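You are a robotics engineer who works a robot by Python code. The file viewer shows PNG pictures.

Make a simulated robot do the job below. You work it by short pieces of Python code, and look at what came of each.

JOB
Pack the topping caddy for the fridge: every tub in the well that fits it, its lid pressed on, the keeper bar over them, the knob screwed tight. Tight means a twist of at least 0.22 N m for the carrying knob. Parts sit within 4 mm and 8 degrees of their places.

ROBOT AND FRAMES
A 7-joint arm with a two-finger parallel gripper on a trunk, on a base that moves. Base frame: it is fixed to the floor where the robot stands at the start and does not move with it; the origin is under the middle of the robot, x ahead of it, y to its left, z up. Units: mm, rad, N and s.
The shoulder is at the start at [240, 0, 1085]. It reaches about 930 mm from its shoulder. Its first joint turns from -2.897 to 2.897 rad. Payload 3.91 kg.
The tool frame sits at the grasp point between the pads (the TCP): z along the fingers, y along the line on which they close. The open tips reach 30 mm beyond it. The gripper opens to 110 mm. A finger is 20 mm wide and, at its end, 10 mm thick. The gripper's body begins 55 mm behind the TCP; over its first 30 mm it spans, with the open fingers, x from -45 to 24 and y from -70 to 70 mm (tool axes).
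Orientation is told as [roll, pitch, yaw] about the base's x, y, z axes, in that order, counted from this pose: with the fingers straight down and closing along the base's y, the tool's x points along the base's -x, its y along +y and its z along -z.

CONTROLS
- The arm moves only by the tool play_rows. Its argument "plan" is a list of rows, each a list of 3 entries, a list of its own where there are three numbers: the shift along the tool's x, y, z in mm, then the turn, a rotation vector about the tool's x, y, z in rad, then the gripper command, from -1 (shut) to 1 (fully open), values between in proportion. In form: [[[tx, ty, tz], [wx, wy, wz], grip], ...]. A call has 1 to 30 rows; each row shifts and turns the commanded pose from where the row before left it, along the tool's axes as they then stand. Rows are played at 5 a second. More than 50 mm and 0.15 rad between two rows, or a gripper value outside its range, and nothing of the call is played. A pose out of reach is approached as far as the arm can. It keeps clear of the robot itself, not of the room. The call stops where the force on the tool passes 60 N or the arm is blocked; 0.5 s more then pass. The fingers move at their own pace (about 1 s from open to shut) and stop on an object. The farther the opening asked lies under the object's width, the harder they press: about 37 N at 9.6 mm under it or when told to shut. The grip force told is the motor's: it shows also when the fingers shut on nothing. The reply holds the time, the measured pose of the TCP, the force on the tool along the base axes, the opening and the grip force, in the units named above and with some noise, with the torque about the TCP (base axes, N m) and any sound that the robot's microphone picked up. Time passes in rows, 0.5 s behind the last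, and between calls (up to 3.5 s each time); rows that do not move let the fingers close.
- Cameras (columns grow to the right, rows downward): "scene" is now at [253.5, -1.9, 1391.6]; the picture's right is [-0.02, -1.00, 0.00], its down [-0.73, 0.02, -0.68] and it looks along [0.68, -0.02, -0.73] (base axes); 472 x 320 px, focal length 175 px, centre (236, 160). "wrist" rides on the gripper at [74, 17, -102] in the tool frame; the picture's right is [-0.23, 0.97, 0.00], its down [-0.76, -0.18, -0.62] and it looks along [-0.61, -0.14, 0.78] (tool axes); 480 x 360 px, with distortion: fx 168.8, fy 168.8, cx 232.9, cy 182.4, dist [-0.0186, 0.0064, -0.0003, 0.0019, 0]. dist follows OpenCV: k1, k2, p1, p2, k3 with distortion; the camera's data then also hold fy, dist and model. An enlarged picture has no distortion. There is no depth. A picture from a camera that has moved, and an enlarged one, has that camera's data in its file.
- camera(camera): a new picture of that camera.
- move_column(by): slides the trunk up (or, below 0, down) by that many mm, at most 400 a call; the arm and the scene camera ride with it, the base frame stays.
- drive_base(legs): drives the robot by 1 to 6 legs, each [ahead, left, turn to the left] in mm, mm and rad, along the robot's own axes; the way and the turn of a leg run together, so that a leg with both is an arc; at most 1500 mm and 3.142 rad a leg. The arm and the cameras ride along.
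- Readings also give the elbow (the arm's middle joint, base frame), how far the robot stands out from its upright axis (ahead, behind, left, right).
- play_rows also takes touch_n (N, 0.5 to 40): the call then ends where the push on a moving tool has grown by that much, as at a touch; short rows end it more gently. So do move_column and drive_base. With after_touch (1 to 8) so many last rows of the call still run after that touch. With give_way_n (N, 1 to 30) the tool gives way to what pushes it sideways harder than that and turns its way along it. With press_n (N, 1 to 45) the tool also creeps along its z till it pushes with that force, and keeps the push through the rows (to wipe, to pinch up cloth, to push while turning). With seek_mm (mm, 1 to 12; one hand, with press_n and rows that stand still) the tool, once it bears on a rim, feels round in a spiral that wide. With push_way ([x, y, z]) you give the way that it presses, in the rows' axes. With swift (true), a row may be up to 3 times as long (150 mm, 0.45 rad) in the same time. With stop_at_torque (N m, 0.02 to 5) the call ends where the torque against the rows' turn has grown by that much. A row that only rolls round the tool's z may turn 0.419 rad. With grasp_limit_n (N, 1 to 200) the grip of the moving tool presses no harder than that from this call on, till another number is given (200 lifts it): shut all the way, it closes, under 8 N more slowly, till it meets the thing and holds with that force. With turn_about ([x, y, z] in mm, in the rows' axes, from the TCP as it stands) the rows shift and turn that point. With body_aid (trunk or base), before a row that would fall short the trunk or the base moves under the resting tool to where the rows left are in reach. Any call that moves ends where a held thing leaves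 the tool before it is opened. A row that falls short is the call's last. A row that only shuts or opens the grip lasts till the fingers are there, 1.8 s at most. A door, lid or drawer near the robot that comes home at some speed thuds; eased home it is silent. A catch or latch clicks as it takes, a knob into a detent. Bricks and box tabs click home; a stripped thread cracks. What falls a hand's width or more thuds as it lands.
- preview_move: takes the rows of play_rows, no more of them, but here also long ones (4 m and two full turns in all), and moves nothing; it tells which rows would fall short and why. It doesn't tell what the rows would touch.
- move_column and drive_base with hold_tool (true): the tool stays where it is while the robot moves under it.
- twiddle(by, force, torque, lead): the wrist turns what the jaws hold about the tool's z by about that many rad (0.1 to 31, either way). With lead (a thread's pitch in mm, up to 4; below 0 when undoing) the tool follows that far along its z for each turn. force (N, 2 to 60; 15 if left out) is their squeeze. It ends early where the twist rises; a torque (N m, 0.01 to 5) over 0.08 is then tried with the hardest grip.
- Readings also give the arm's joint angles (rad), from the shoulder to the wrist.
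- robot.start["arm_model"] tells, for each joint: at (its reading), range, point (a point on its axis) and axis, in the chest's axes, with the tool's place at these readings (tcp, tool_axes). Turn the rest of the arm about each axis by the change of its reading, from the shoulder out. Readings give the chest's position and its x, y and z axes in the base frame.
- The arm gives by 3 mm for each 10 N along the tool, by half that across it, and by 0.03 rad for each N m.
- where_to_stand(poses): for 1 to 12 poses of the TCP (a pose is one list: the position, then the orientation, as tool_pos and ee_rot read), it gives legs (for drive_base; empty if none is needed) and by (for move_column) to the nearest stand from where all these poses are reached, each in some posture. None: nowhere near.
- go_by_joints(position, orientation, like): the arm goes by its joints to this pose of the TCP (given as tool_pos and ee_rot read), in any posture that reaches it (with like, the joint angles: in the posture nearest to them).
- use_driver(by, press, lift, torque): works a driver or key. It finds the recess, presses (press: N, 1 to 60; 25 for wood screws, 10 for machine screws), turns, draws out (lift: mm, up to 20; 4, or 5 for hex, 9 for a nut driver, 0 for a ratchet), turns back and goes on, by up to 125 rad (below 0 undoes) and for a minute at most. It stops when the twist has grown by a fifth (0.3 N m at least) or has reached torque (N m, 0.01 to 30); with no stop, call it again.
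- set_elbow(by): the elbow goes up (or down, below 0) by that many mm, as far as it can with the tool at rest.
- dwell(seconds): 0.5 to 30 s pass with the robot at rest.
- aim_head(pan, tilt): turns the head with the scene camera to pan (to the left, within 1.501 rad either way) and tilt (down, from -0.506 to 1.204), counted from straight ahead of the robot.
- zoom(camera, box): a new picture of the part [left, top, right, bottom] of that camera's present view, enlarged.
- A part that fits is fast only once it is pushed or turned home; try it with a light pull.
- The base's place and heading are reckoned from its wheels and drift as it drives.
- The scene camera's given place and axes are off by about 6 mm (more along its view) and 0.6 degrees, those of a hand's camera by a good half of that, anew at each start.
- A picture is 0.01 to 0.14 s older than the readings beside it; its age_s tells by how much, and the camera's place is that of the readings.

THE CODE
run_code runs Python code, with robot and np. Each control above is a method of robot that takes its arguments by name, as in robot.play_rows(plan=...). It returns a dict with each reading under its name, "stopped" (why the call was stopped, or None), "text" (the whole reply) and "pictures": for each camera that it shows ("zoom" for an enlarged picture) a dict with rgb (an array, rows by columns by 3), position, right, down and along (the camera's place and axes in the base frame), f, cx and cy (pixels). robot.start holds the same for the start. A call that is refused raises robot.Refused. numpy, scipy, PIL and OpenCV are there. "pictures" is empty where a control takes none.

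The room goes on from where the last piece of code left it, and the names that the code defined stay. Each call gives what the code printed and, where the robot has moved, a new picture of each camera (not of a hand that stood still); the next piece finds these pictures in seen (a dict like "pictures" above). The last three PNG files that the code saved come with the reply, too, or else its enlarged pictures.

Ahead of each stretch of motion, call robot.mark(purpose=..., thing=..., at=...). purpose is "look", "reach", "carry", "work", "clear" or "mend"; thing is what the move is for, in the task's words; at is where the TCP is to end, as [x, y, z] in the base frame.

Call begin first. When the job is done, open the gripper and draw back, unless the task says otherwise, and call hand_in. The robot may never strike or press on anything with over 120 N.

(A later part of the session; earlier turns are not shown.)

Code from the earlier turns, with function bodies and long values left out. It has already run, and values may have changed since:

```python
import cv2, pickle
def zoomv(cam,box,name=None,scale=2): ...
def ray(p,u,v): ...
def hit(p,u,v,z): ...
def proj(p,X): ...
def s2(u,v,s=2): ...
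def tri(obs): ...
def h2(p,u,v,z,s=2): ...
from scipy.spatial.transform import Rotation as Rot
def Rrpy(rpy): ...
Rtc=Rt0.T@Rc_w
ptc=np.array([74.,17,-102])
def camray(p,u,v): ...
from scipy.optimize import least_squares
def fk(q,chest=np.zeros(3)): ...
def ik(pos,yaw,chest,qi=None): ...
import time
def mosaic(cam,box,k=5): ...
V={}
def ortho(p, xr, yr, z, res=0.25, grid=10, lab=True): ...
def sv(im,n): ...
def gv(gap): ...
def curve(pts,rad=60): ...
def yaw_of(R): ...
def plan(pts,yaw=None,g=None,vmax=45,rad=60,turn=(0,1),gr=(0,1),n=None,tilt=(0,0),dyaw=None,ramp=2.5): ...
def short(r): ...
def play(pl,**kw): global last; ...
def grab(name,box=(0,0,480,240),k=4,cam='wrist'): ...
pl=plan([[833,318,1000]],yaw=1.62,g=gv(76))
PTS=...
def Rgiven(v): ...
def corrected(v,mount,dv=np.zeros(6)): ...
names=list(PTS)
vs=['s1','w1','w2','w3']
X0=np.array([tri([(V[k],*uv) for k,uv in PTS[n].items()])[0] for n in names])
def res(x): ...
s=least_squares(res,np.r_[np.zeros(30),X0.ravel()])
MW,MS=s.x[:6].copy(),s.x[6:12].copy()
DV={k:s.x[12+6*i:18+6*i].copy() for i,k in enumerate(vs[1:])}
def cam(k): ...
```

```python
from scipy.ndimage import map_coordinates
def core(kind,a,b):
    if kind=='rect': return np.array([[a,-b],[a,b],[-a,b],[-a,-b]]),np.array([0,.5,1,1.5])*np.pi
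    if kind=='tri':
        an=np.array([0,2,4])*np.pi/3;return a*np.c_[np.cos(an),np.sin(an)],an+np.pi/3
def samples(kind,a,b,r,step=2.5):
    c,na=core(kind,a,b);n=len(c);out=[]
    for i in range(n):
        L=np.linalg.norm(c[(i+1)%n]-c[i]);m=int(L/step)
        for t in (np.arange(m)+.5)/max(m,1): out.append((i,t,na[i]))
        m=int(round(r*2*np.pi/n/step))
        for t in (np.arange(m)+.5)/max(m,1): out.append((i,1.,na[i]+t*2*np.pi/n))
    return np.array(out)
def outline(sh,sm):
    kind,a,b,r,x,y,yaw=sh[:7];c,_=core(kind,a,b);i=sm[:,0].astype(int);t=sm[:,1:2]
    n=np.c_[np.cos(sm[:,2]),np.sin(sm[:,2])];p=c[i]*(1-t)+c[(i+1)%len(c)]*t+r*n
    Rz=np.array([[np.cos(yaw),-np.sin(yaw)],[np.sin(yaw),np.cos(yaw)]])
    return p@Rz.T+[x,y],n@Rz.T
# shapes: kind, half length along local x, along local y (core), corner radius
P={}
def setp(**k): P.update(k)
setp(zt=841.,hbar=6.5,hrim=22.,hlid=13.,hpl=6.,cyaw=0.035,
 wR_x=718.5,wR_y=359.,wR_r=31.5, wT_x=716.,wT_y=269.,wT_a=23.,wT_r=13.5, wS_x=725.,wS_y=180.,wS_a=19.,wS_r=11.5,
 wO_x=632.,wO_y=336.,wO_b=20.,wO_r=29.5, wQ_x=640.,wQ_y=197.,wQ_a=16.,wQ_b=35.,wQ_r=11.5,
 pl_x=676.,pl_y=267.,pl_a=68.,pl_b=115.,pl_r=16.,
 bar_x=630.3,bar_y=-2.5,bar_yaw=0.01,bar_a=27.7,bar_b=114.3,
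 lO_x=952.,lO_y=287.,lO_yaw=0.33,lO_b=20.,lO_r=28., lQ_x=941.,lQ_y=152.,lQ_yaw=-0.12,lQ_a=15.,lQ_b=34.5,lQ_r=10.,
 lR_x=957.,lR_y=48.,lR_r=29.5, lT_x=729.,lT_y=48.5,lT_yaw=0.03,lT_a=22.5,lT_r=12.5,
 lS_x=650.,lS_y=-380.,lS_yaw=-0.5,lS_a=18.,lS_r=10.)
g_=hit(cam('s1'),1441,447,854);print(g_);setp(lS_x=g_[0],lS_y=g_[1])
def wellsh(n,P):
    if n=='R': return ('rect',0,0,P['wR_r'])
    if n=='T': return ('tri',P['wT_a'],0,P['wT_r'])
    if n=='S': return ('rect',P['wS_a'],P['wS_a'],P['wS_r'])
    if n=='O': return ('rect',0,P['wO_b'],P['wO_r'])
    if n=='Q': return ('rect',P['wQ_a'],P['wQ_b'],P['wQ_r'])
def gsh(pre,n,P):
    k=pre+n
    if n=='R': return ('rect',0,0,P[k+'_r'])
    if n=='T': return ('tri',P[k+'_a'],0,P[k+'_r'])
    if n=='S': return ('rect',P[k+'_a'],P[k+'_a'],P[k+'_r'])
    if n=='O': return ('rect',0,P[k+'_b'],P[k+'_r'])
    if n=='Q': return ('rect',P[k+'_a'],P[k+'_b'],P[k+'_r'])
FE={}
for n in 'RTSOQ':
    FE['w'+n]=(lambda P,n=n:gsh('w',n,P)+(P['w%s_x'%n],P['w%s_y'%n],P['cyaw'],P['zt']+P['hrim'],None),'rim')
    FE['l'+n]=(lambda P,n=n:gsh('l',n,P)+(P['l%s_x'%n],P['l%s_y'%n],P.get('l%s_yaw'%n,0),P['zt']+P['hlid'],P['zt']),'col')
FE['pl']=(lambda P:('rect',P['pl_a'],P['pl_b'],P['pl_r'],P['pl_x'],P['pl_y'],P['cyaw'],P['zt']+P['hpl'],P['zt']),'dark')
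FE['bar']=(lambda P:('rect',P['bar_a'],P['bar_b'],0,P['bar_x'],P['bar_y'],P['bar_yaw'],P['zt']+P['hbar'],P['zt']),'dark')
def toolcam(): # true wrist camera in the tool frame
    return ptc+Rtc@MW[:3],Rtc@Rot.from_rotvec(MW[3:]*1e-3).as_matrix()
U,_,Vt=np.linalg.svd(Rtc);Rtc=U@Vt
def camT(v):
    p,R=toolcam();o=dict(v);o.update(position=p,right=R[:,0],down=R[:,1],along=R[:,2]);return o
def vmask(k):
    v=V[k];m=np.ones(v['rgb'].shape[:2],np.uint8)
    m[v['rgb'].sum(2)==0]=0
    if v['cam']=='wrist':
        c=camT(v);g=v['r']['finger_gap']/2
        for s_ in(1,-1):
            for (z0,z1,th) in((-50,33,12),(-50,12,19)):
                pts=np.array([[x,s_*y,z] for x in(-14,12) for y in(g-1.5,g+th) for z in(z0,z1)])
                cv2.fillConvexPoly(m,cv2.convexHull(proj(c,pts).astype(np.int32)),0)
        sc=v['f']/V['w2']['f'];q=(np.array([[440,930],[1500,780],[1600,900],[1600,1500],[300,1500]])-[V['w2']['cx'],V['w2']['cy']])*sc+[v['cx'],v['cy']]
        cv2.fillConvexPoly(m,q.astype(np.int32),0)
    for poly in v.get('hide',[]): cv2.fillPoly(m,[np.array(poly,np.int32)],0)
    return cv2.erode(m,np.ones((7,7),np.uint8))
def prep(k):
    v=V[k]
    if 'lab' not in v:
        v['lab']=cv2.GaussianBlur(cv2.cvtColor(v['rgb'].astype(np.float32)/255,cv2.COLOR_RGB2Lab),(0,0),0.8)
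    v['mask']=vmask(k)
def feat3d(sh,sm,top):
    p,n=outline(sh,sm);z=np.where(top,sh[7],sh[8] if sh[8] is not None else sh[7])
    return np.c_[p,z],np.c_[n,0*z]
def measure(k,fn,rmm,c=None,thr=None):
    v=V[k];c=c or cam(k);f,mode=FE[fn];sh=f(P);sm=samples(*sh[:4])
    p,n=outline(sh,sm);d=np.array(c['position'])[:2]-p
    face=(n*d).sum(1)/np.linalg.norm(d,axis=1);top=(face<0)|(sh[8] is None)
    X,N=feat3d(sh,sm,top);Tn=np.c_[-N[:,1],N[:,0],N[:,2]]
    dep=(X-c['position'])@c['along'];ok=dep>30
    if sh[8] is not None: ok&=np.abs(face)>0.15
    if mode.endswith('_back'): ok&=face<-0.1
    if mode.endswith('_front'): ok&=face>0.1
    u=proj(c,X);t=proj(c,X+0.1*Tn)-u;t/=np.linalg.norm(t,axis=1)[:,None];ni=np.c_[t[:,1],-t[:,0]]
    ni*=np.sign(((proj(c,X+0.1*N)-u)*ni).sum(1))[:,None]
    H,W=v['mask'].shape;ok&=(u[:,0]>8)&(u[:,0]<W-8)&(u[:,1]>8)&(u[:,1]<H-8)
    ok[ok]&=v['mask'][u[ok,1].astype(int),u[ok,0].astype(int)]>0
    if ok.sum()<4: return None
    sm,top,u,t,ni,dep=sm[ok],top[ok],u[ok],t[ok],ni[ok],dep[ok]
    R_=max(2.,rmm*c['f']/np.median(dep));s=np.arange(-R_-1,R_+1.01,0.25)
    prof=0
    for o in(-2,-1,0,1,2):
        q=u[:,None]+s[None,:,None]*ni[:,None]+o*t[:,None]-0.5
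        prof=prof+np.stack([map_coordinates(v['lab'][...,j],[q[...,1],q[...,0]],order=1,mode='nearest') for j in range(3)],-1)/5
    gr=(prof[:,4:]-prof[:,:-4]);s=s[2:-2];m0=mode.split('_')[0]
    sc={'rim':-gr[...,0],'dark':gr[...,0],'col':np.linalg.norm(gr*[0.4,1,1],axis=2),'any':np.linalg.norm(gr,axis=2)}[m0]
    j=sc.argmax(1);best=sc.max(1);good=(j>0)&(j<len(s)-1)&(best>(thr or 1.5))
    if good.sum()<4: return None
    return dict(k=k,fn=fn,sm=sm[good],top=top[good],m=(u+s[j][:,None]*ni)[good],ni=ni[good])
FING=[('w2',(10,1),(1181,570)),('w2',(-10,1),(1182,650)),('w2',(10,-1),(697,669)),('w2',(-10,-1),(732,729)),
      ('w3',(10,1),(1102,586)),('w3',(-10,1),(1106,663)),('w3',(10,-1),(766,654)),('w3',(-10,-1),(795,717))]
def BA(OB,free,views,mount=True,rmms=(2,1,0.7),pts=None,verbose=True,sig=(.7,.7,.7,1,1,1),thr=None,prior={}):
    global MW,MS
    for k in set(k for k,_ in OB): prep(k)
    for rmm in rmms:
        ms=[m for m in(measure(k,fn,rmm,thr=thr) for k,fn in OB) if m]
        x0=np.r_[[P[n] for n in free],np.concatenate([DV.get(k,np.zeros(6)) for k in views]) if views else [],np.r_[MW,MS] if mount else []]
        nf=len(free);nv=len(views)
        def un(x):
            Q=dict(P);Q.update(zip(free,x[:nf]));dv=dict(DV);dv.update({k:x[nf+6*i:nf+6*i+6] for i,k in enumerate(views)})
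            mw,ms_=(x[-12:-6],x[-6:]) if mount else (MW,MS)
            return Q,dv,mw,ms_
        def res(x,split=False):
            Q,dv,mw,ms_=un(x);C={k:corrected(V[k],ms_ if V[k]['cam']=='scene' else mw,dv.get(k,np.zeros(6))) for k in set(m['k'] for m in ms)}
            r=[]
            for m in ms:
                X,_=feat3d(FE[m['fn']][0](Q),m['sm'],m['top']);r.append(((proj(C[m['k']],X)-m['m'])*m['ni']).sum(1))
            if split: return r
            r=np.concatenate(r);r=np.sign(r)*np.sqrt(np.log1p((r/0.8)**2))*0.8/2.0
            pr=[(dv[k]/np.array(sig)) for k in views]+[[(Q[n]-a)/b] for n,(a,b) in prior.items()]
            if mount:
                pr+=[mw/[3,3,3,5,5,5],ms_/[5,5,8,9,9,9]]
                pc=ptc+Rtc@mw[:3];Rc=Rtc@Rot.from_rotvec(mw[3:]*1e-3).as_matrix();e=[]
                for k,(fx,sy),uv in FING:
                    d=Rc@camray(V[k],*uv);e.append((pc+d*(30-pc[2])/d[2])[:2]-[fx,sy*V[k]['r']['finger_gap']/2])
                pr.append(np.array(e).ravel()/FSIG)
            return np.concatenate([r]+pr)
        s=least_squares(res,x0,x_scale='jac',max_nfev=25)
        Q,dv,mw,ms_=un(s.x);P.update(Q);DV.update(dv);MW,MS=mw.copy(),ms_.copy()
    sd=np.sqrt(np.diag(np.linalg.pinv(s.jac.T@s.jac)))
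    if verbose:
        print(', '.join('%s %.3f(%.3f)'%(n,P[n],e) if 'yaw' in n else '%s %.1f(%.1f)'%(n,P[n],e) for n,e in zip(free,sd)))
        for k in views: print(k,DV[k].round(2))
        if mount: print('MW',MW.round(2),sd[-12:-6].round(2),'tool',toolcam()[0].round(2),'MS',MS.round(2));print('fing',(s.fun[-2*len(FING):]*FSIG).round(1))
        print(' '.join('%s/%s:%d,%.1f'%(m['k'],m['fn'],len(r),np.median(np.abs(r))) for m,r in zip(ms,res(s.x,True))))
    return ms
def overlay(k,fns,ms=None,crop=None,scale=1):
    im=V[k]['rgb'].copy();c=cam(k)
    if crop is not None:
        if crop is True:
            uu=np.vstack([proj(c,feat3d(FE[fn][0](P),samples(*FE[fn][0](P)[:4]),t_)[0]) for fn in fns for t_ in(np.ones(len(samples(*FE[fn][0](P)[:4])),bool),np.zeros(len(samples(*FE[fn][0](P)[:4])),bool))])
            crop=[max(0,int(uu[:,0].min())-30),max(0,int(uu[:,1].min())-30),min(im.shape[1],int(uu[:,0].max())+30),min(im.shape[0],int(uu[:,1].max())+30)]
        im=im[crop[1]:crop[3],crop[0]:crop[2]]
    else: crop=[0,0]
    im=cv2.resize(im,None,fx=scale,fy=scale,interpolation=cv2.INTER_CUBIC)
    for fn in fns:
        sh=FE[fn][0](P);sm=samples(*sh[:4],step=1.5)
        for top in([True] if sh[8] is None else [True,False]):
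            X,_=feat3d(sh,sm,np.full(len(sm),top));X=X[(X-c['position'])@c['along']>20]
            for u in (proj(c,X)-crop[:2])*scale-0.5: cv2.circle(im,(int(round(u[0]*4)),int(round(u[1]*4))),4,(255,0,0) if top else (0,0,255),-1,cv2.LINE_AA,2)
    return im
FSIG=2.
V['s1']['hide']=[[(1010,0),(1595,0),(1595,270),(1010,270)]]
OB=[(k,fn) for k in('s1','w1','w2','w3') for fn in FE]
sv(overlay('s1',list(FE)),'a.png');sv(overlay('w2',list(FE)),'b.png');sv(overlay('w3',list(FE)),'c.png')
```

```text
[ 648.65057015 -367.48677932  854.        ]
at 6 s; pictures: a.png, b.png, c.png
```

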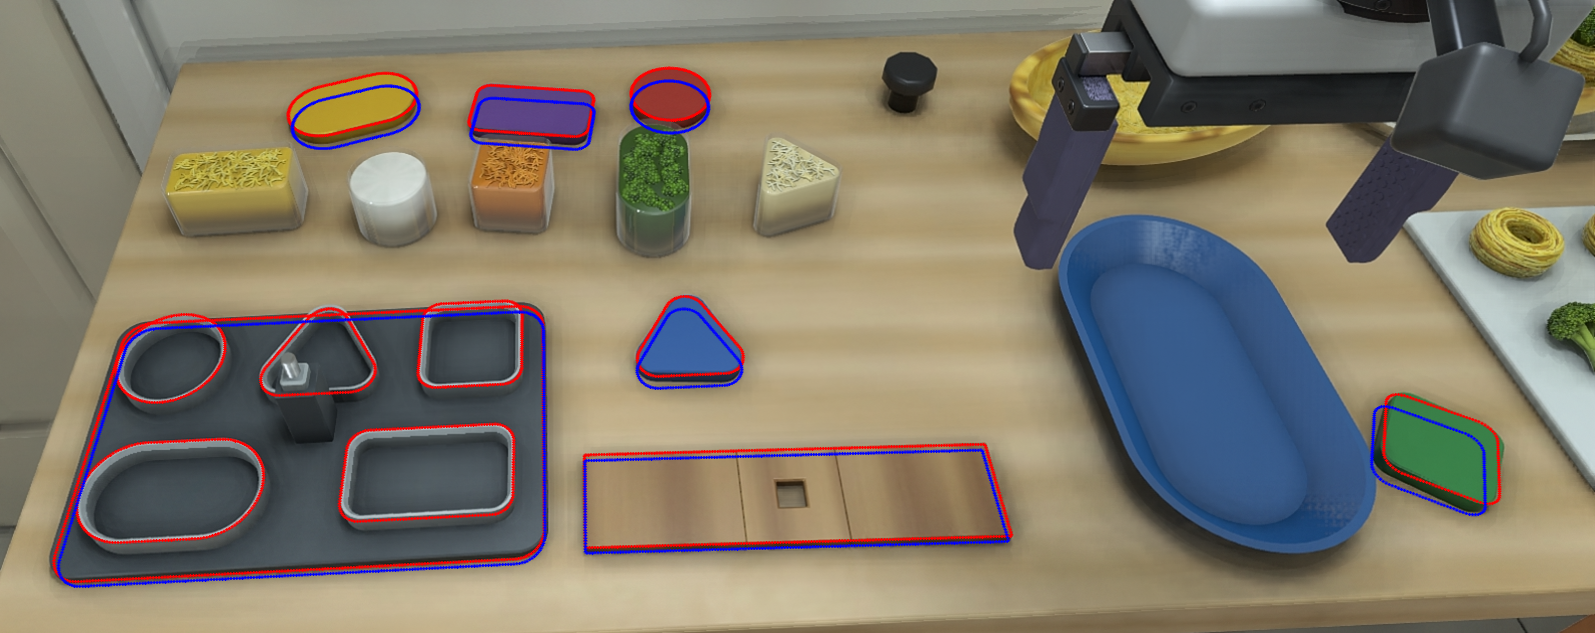

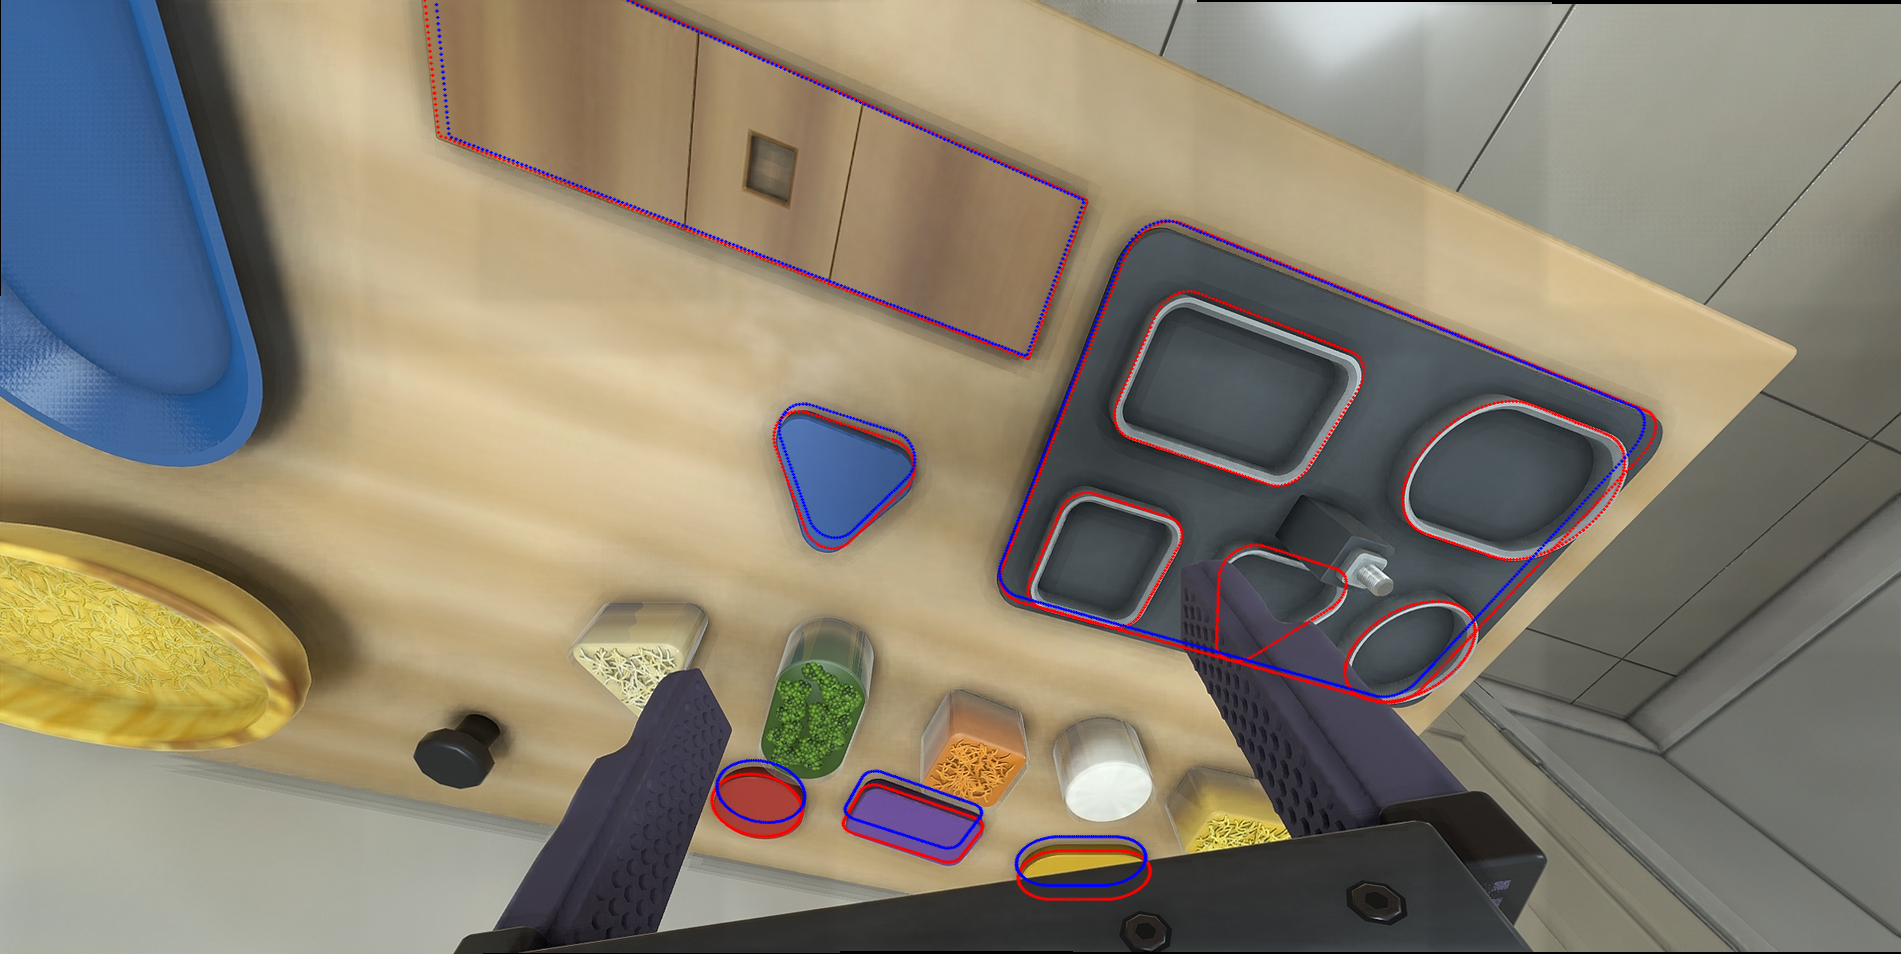

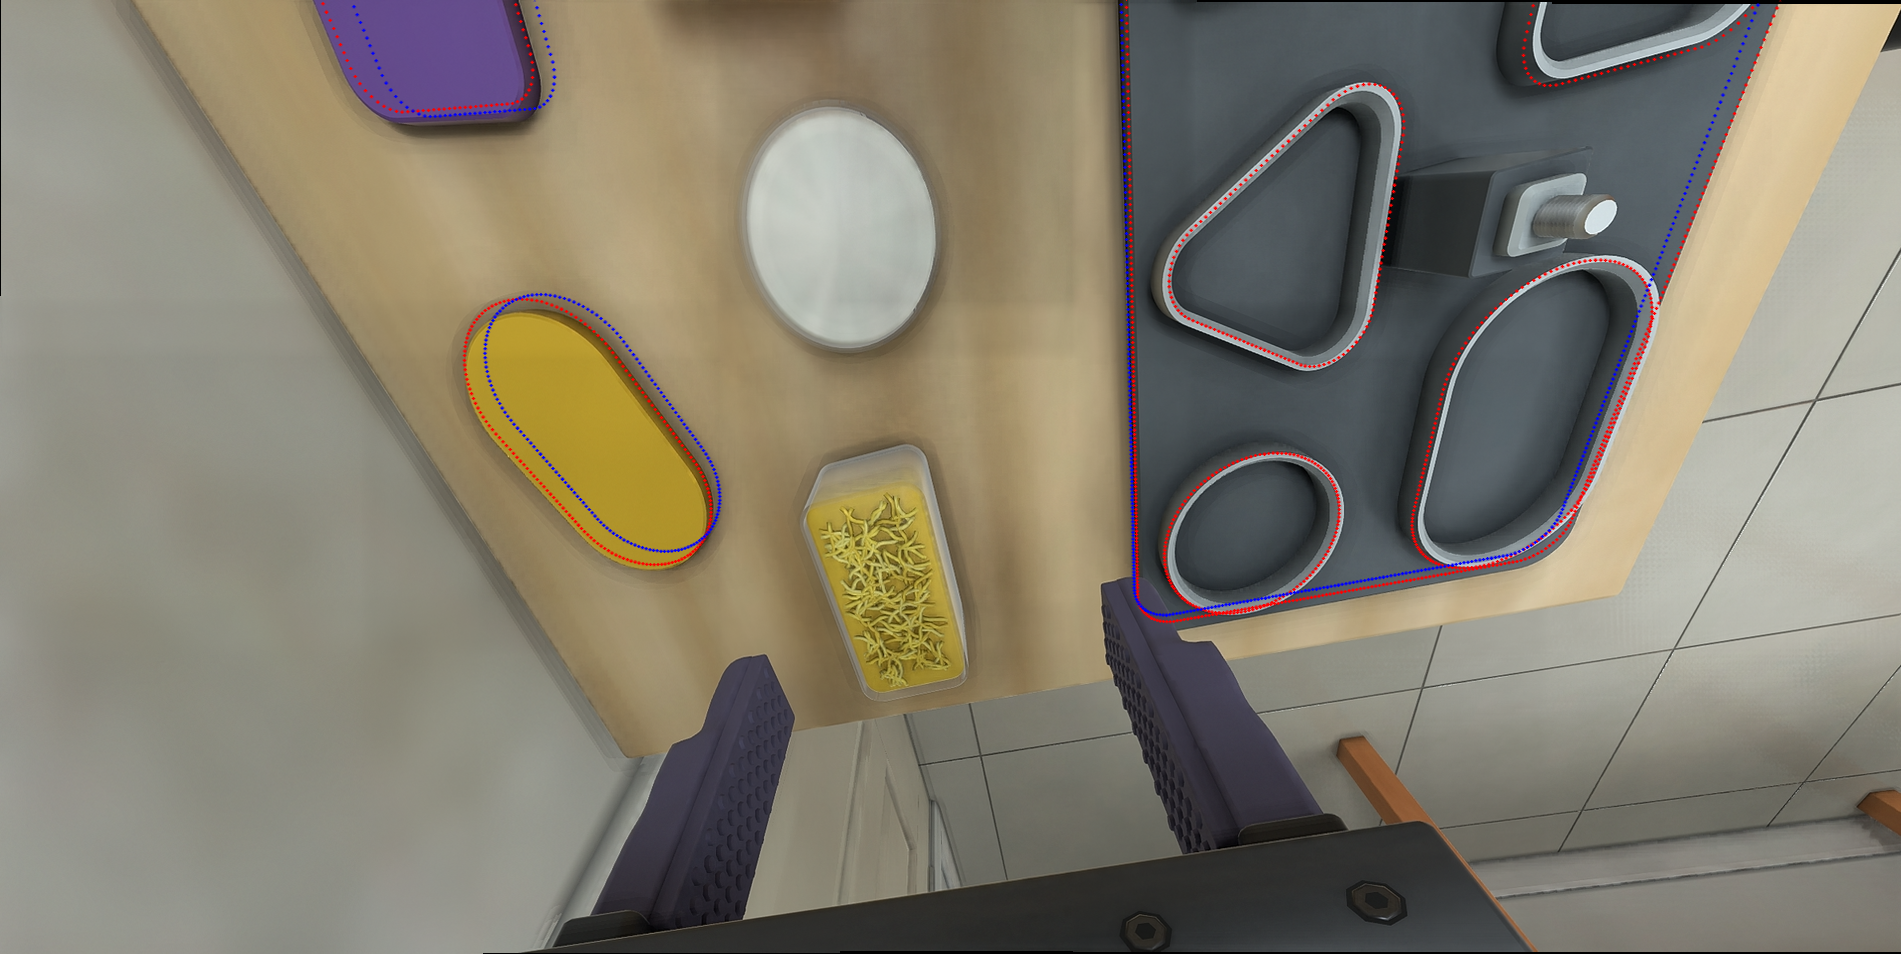

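```python
setp(hlid=9.5,zt=843.,hrim=20.,hbar=5.,hpl=5.)
FSIG=4.
t=time.time()
ms=BA(OB,list(P),['w1','w2','w3'],rmms=(3.5,2.5,1.5,1,0.7))
print(time.time()-t)
sv(overlay('s1',list(FE)),'a.png');sv(overlay('w2',list(FE)),'b.png');sv(overlay('w3',list(FE)),'c.png')
```

```text
zt 839.1(2.4), hbar 6.3(0.4), hrim 21.3(0.3), hlid 10.1(0.4), hpl 6.1(0.4), cyaw 0.039(0.003), wR_x 719.1(1.0), wR_y 358.5(1.1), wR_r 31.8(0.2), wT_x 718.7(1.0), wT_y 268.5(0.9), wT_a 22.9(0.3), wT_r 14.4(0.2), wS_x 725.2(1.0), wS_y 178.7(0.9), wS_a 17.3(0.5), wS_r 13.0(0.5), wO_x 632.0(0.8), wO_y 335.0(1.0), wO_b 20.0(0.2), wO_r 29.8(0.1), wQ_x 640.5(0.8), wQ_y 195.3(0.7), wQ_a 13.9(0.3), wQ_b 33.9(0.3), wQ_r 13.0(0.3), pl_x 677.8(0.9), pl_y 266.8(0.9), pl_a 67.9(0.5), pl_b 117.9(0.6), pl_r 16.2(0.5), bar_x 629.5(1.1), bar_y -4.6(1.0), bar_yaw 0.010(0.003), bar_a 28.3(0.1), bar_b 115.2(0.5), lO_x 956.9(1.8), lO_y 287.9(1.6), lO_yaw 0.328(0.007), lO_b 19.9(0.2), lO_r 27.7(0.2), lQ_x 945.3(1.8), lQ_y 151.6(1.4), lQ_yaw -0.152(0.007), lQ_a 15.2(0.6), lQ_b 34.4(0.6), lQ_r 9.5(0.7), lR_x 959.7(2.0), lR_y 46.2(1.5), lR_r 29.6(0.2), lT_x 731.5(1.2), lT_y 46.2(1.0), lT_yaw -0.040(0.008), lT_a 22.8(0.5), lT_r 12.2(0.3), lS_x 648.9(2.1), lS_y -372.0(2.3), lS_yaw -0.632(0.010), lS_a 17.3(0.7), lS_r 10.9(0.8)
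w1 [ 0.32 -0.    0.21 -0.37 -0.45  0.32]
w2 [-0.41  0.17  0.42  0.16  0.16  0.22]
w3 [ 0.13 -0.21 -0.56 -0.4   0.17 -0.61]
MW [-0.46 -6.52 -3.07  1.9  -2.01  1.25] [1.04 1.02 1.78 1.06 2.03 2.53] tool [  80.94   18.15 -100.34] MS [ -2.09   4.16   3.43  -9.15 -18.56   4.43]
fing [-1.3  1.1 -1.8  1.4 -1.  -0.2  0.2  0.3 -1.2  1.5 -1.4  1.  -0.8  0.2
  0.1  0.2]
s1/wR:80,0.2 s1/lR:64,0.1 s1/wT:72,0.2 s1/lT:73,0.0 s1/wS:84,0.2 s1/lS:76,0.0 s1/wO:108,0.2 s1/lO:90,0.0 s1/wQ:108,0.2 s1/lQ:99,0.3 s1/pl:272,0.2 s1/bar:196,0.2 w1/wR:12,0.0 w1/lR:9,0.2 w1/wT:66,0.2 w1/lT:38,0.3 w1/wS:84,0.0 w1/lS:78,0.0 w1/lO:92,0.2 w1/wQ:108,0.0 w1/pl:202,0.2 w1/bar:187,0.2 w2/wR:43,0.0 w2/lR:63,0.0 w2/wT:18,0.0 w2/lT:70,0.2 w2/wS:70,0.0 w2/wO:108,0.0 w2/wQ:108,0.0 w2/lQ:73,0.2 w2/pl:164,0.2 w2/bar:133,0.2 w3/wR:69,0.0 w3/wT:76,0.1 w3/wO:108,0.1 w3/lO:89,0.1 w3/wQ:24,0.0 w3/lQ:33,0.2 w3/pl:171,0.2
49.12887239456177
at 6 s; pictures: a.png, b.png, c.png
```

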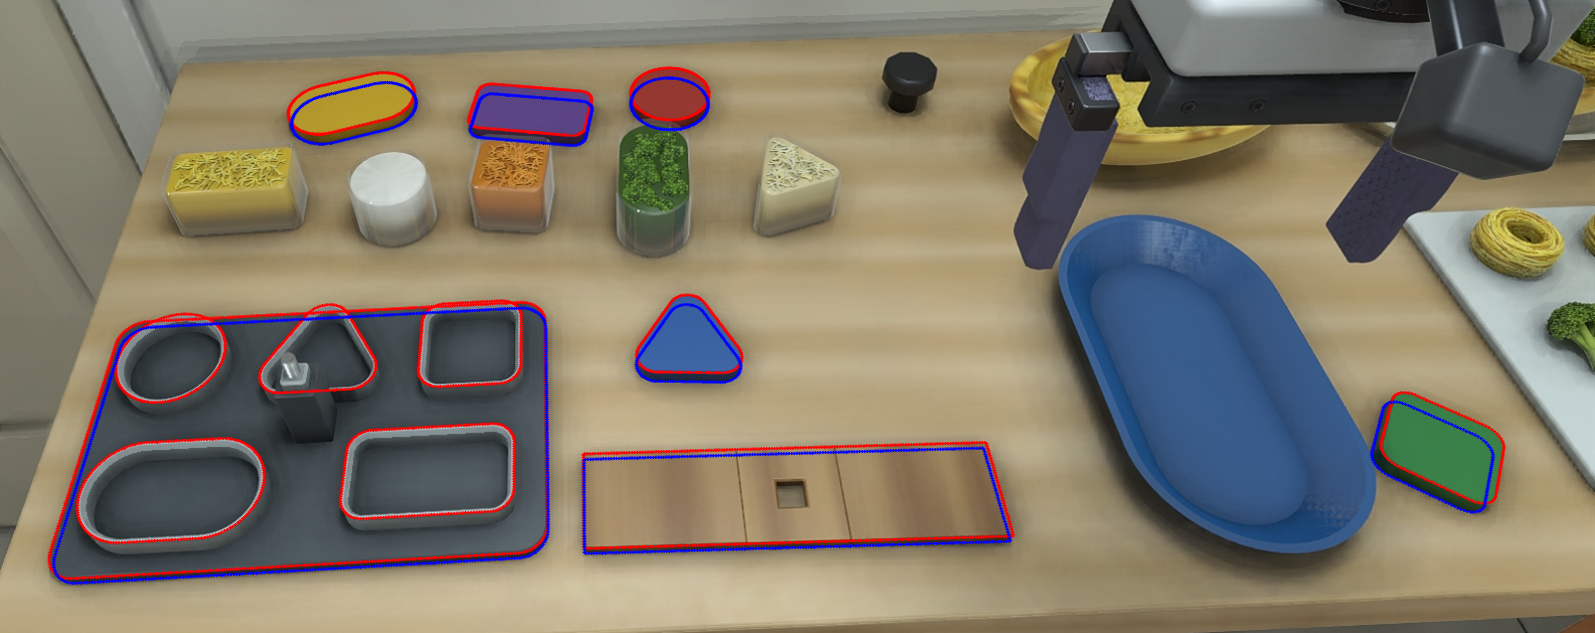

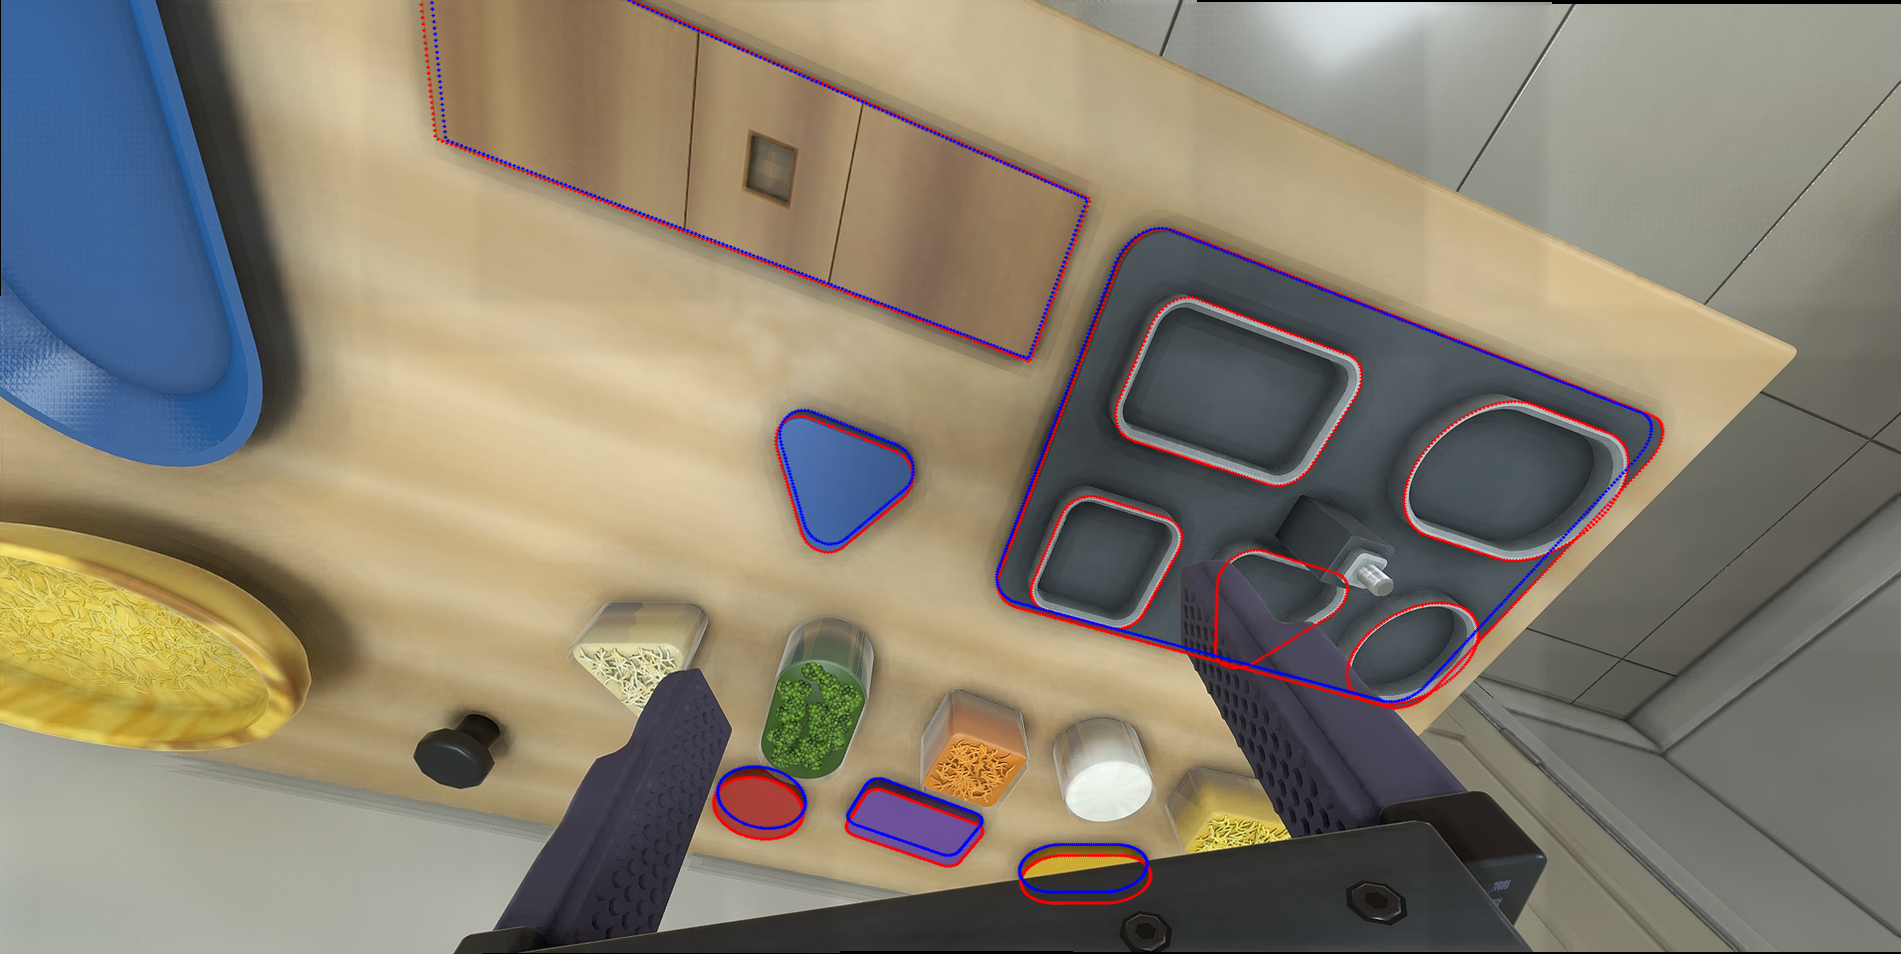

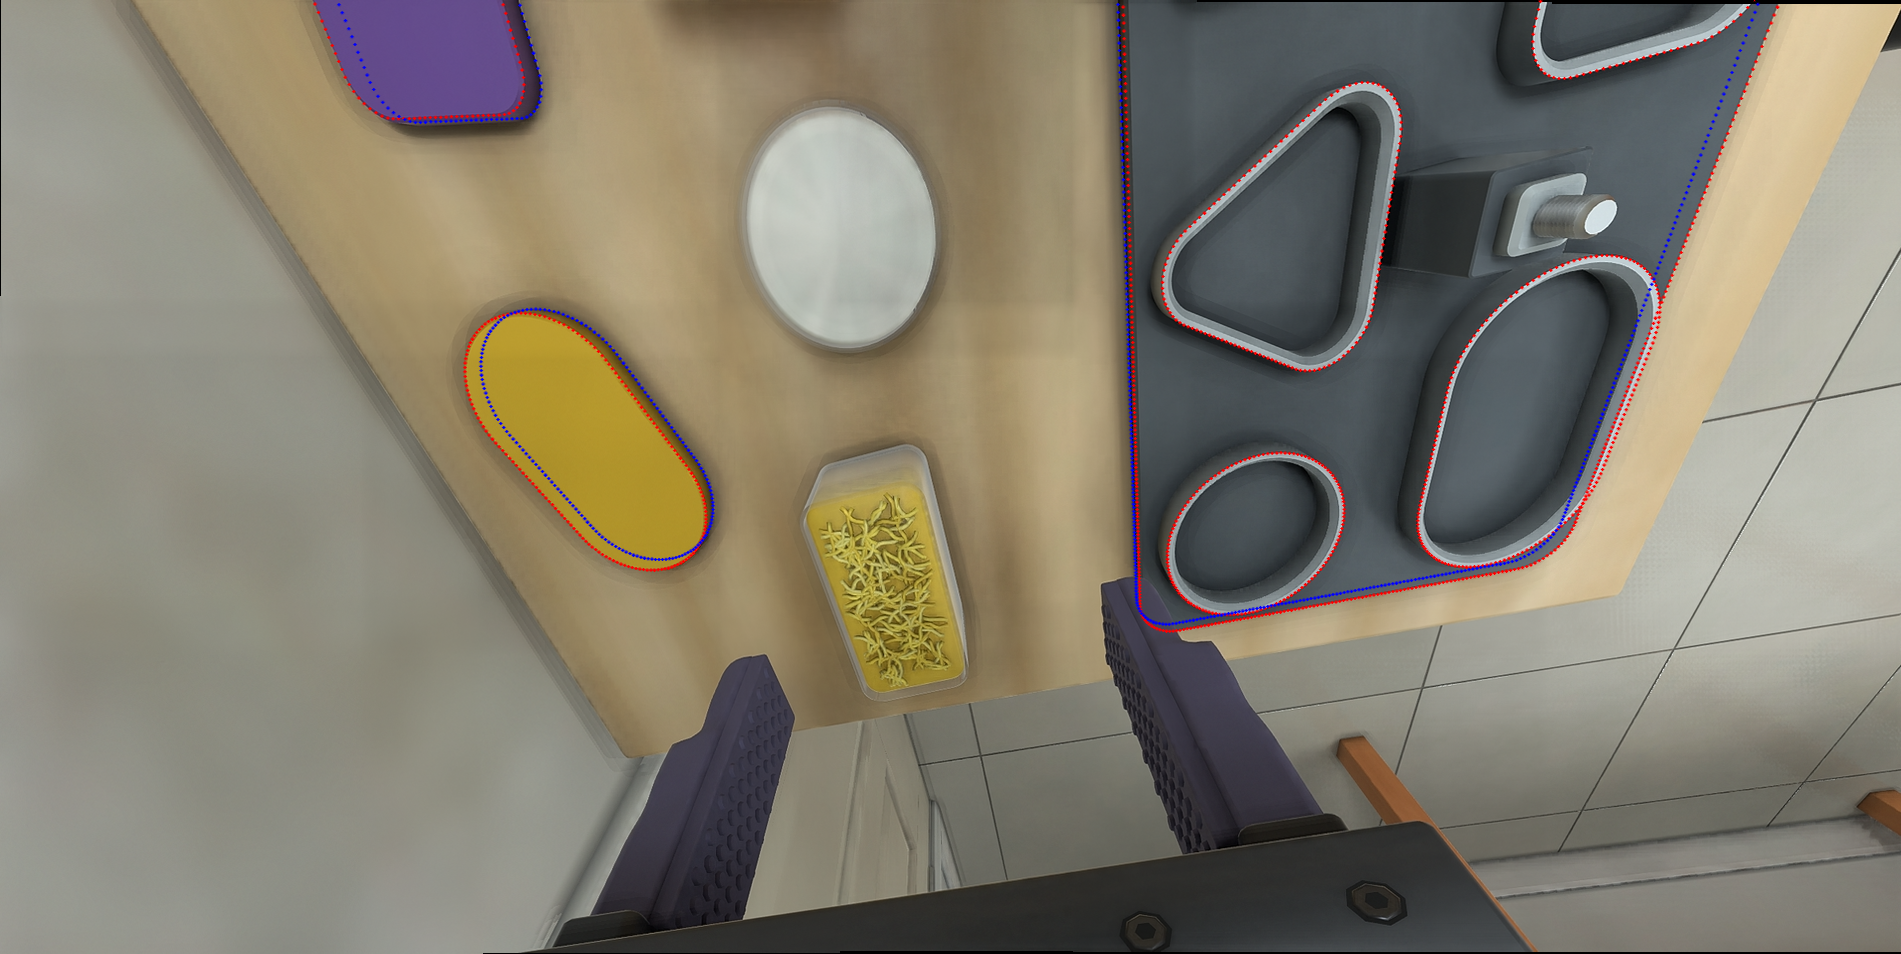

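```python
setp(htub=45.,hfill=41.,wall=2.,tr=6.)
c=cam('s1')
for n,(u,v),yw in[('Q',(230,171),0.04),('R',(389,180),0),('S',(511,165),-0.09),('O',(653,168),1.53),('T',(794,169),0.33)]:
    X=hit(c,u,v,P['zt']+41);P['t%s_x'%n]=X[0];P['t%s_y'%n]=X[1];P['t%s_yaw'%n]=yw
def tsh(n,P,d=0):
    s=gsh('w',n,P);return s[:3]+(s[3]-P['tr']-d,P['t%s_x'%n],P['t%s_y'%n],P['t%s_yaw'%n])
for n in 'RTSOQ':
    FE['t'+n]=(lambda P,n=n:tsh(n,P)+(P['zt']+P['htub'],P['zt']),'any')
    FE['f'+n]=(lambda P,n=n:tsh(n,P,P['wall'])+(P['zt']+P['hfill'],None),'col_back')
tl=['t'+n for n in'RTSOQ'];fl=['f'+n for n in'RTSOQ']
tp=['t%s_%s'%(n,a) for n in'RTSOQ' for a in('x','y','yaw') if n+a!='Ryaw']
ms=BA([(k,f) for k in('s1','w1','w2','w3') for f in fl],tp+['hfill','wall'],[],mount=False,rmms=(3,2,1.2,0.8),prior={n:(P[n],5 if 'yaw' not in n else .2) for n in tp})
sv(overlay('s1',tl+fl,crop=True,scale=2),'a.png');sv(overlay('w3',['tQ','tR','fQ','fR'],crop=True,scale=2),'b.png');sv(overlay('w2',tl+fl,crop=True,scale=2),'c.png')
```

```text
tR_x 846.4(0.1), tR_y 240.9(0.2), tT_x 848.4(0.4), tT_y -29.7(0.3), tT_yaw 0.322(0.016), tS_x 855.8(0.4), tS_y 159.4(0.2), tS_yaw -0.106(0.017), tO_x 850.5(0.4), tO_y 63.3(0.2), tO_yaw 1.535(0.014), tQ_x 856.5(0.2), tQ_y 349.2(0.2), tQ_yaw 0.063(0.006), hfill 39.8(0.2), wall 0.6(0.1)
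s1/fR:30,0.1 s1/fT:25,0.2 s1/fS:33,0.1 s1/fO:29,0.2 s1/fQ:46,0.2 w1/fR:31,0.2 w1/fT:40,0.1 w1/fS:19,0.2 w1/fQ:33,0.2 w2/fR:32,0.1 w2/fT:15,0.2 w2/fS:34,0.1 w2/fO:45,0.0 w3/fR:41,0.5 w3/fQ:47,0.0
at 6 s; pictures: a.png, b.png, c.png
```

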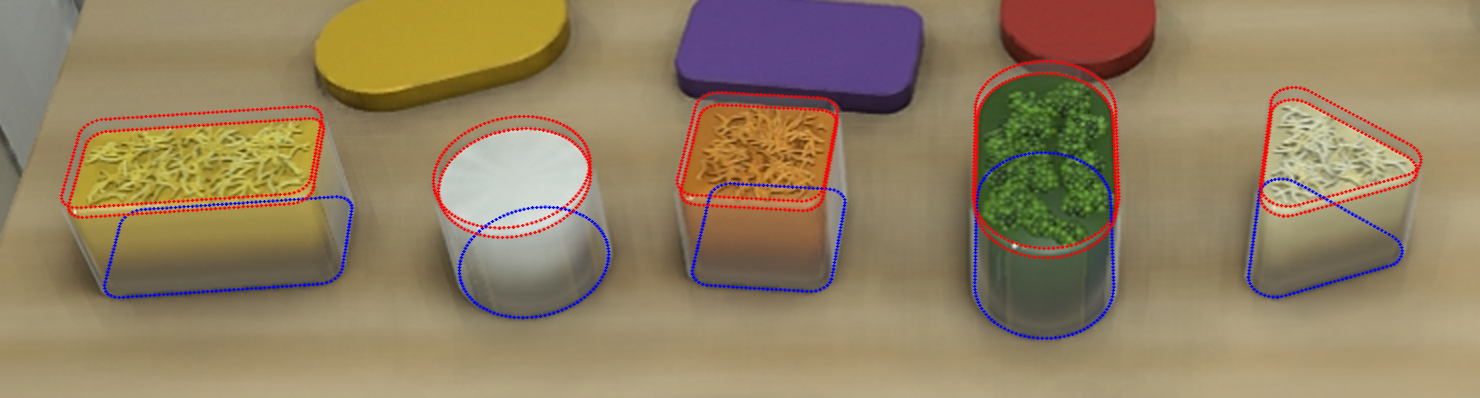

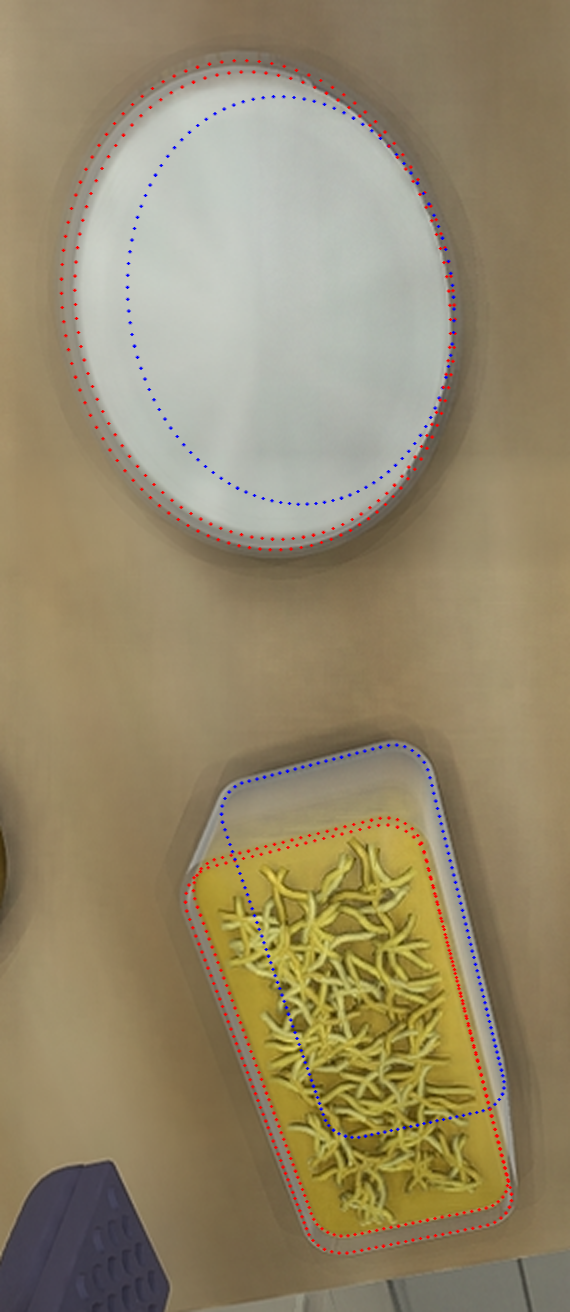

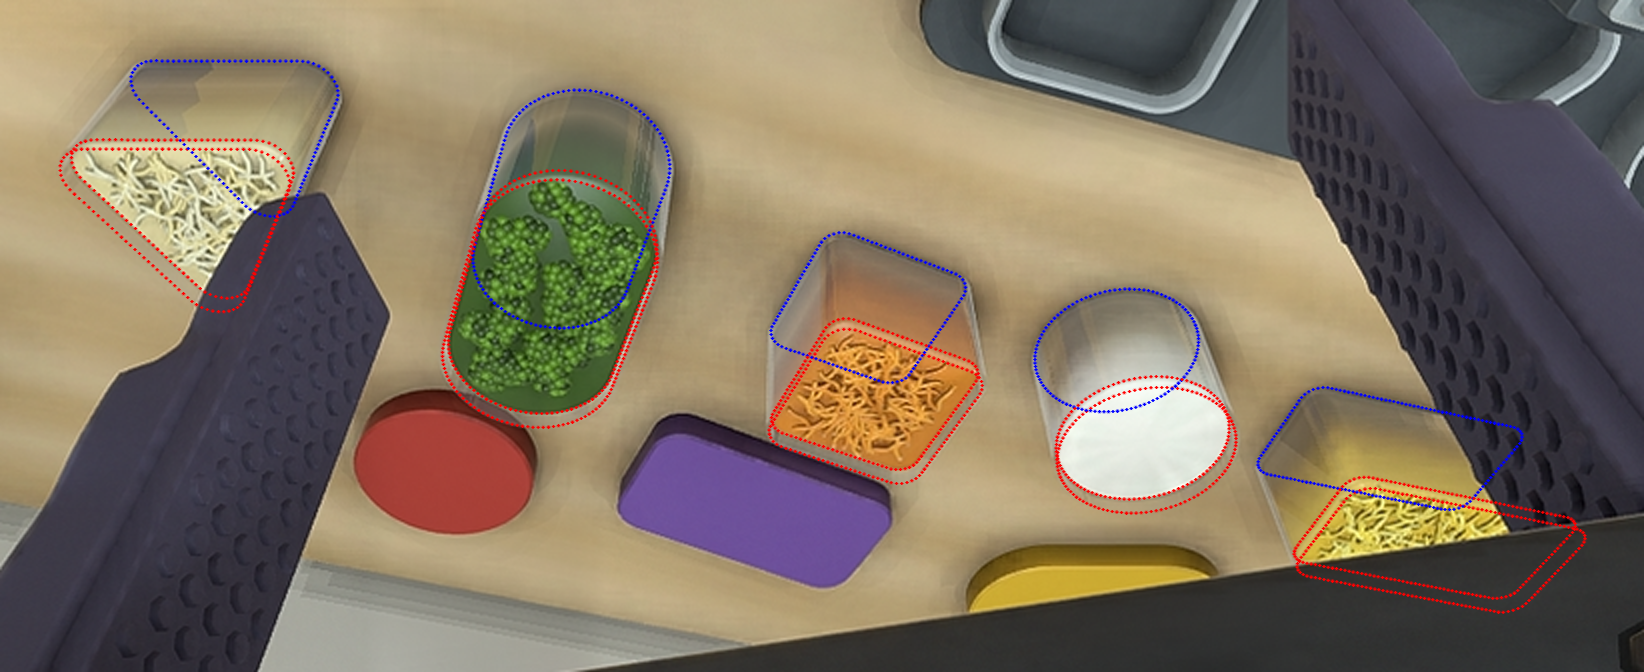

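```python
setp(tr=5.2,wall=1.4,htub=44.)
ms=BA([(k,f) for k in('s1','w1','w2','w3') for f in fl+tl],tp+['hfill','wall','tr','htub'],[],mount=False,rmms=(0.8,0.6,0.5),thr=1.0,prior={n:(P[n],5 if 'yaw' not in n else .2) for n in tp})
X,r_=tri([(cam(k),*uv) for k,uv in PTS['stud'].items()]);print('stud top',X,r_,X[2]-P['zt'])
# post top corners in w3, s1, w2
for o in [dict(w3=(1492,172),w2=(1322,577)),dict(w3=(1592,147),w2=(1353,535),s1=(317,392)),dict(w2=(1394,549),s1=(275,393))]:
    print(tri([(cam(k),*uv) for k,uv in o.items()]))
print('knob',tri([(cam('s1'),909,68),(cam('w2'),452,760)]))
sv(overlay('w3',['tQ','tR'],crop=True,scale=2),'b.png')
sv(cv2.resize(V['w3']['rgb'][110:310,1370:1650],None,fx=4,fy=4,interpolation=cv2.INTER_CUBIC),'a.png')
sv(cv2.resize(V['w2']['rgb'][470:670,1250:1450],None,fx=4,fy=4,interpolation=cv2.INTER_CUBIC),'c.png')
```

```text
tR_x 846.5(0.1), tR_y 241.0(0.1), tT_x 848.7(0.2), tT_y -29.5(0.2), tT_yaw 0.322(0.011), tS_x 856.2(0.2), tS_y 159.5(0.2), tS_yaw -0.108(0.012), tO_x 850.8(0.2), tO_y 63.3(0.2), tO_yaw 1.534(0.009), tQ_x 856.6(0.1), tQ_y 349.4(0.1), tQ_yaw 0.063(0.004), hfill 39.6(0.2), wall 1.6(0.1), tr 5.0(0.1), htub 44.0(0.2)
s1/fR:30,0.2 s1/fT:25,0.2 s1/fS:34,0.3 s1/fO:29,0.2 s1/fQ:46,0.3 s1/tR:57,0.3 s1/tT:51,0.5 s1/tS:56,0.3 s1/tO:52,0.3 s1/tQ:91,0.3 w1/fR:31,0.3 w1/fT:40,0.2 w1/fS:19,0.2 w1/fQ:33,0.3 w1/tR:62,0.6 w1/tT:66,0.8 w1/tS:27,0.8 w1/tQ:68,1.0 w2/fR:32,0.2 w2/fT:14,0.0 w2/fS:34,0.2 w2/fO:45,0.2 w2/tR:62,0.5 w2/tT:38,1.1 w2/tS:67,0.8 w2/tO:64,0.7 w2/tQ:23,1.0 w3/fR:44,0.4 w3/fQ:47,0.0 w3/tR:47,0.4 w3/tQ:91,0.2
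stud top [677.51892004 266.03524737 916.97304411] [array([-0.2,  0.7]), array([1.2, 1.1]), array([-0.7, -2.8])] 77.86544640609111
(array([687.62481792, 256.81315197, 893.47604981]), [array([1.3, 1.7]), array([-1.4,  0.1])])
(array([668.06407577, 254.84259211, 896.1135536 ]), [array([ 3.2, -4.3]), array([-2. ,  2.5]), array([-1.7,  1.6])])
(array([666.98635619, 275.50911936, 897.53805053]), [array([1. , 2.5]), array([1.3, 1.7])])
knob (array([ 946.28340635, -127.04344942,  878.34928181]), [array([-0.2,  2.5]), array([-1.4,  3. ])])
at 6 s; pictures: b.png, a.png, c.png
```

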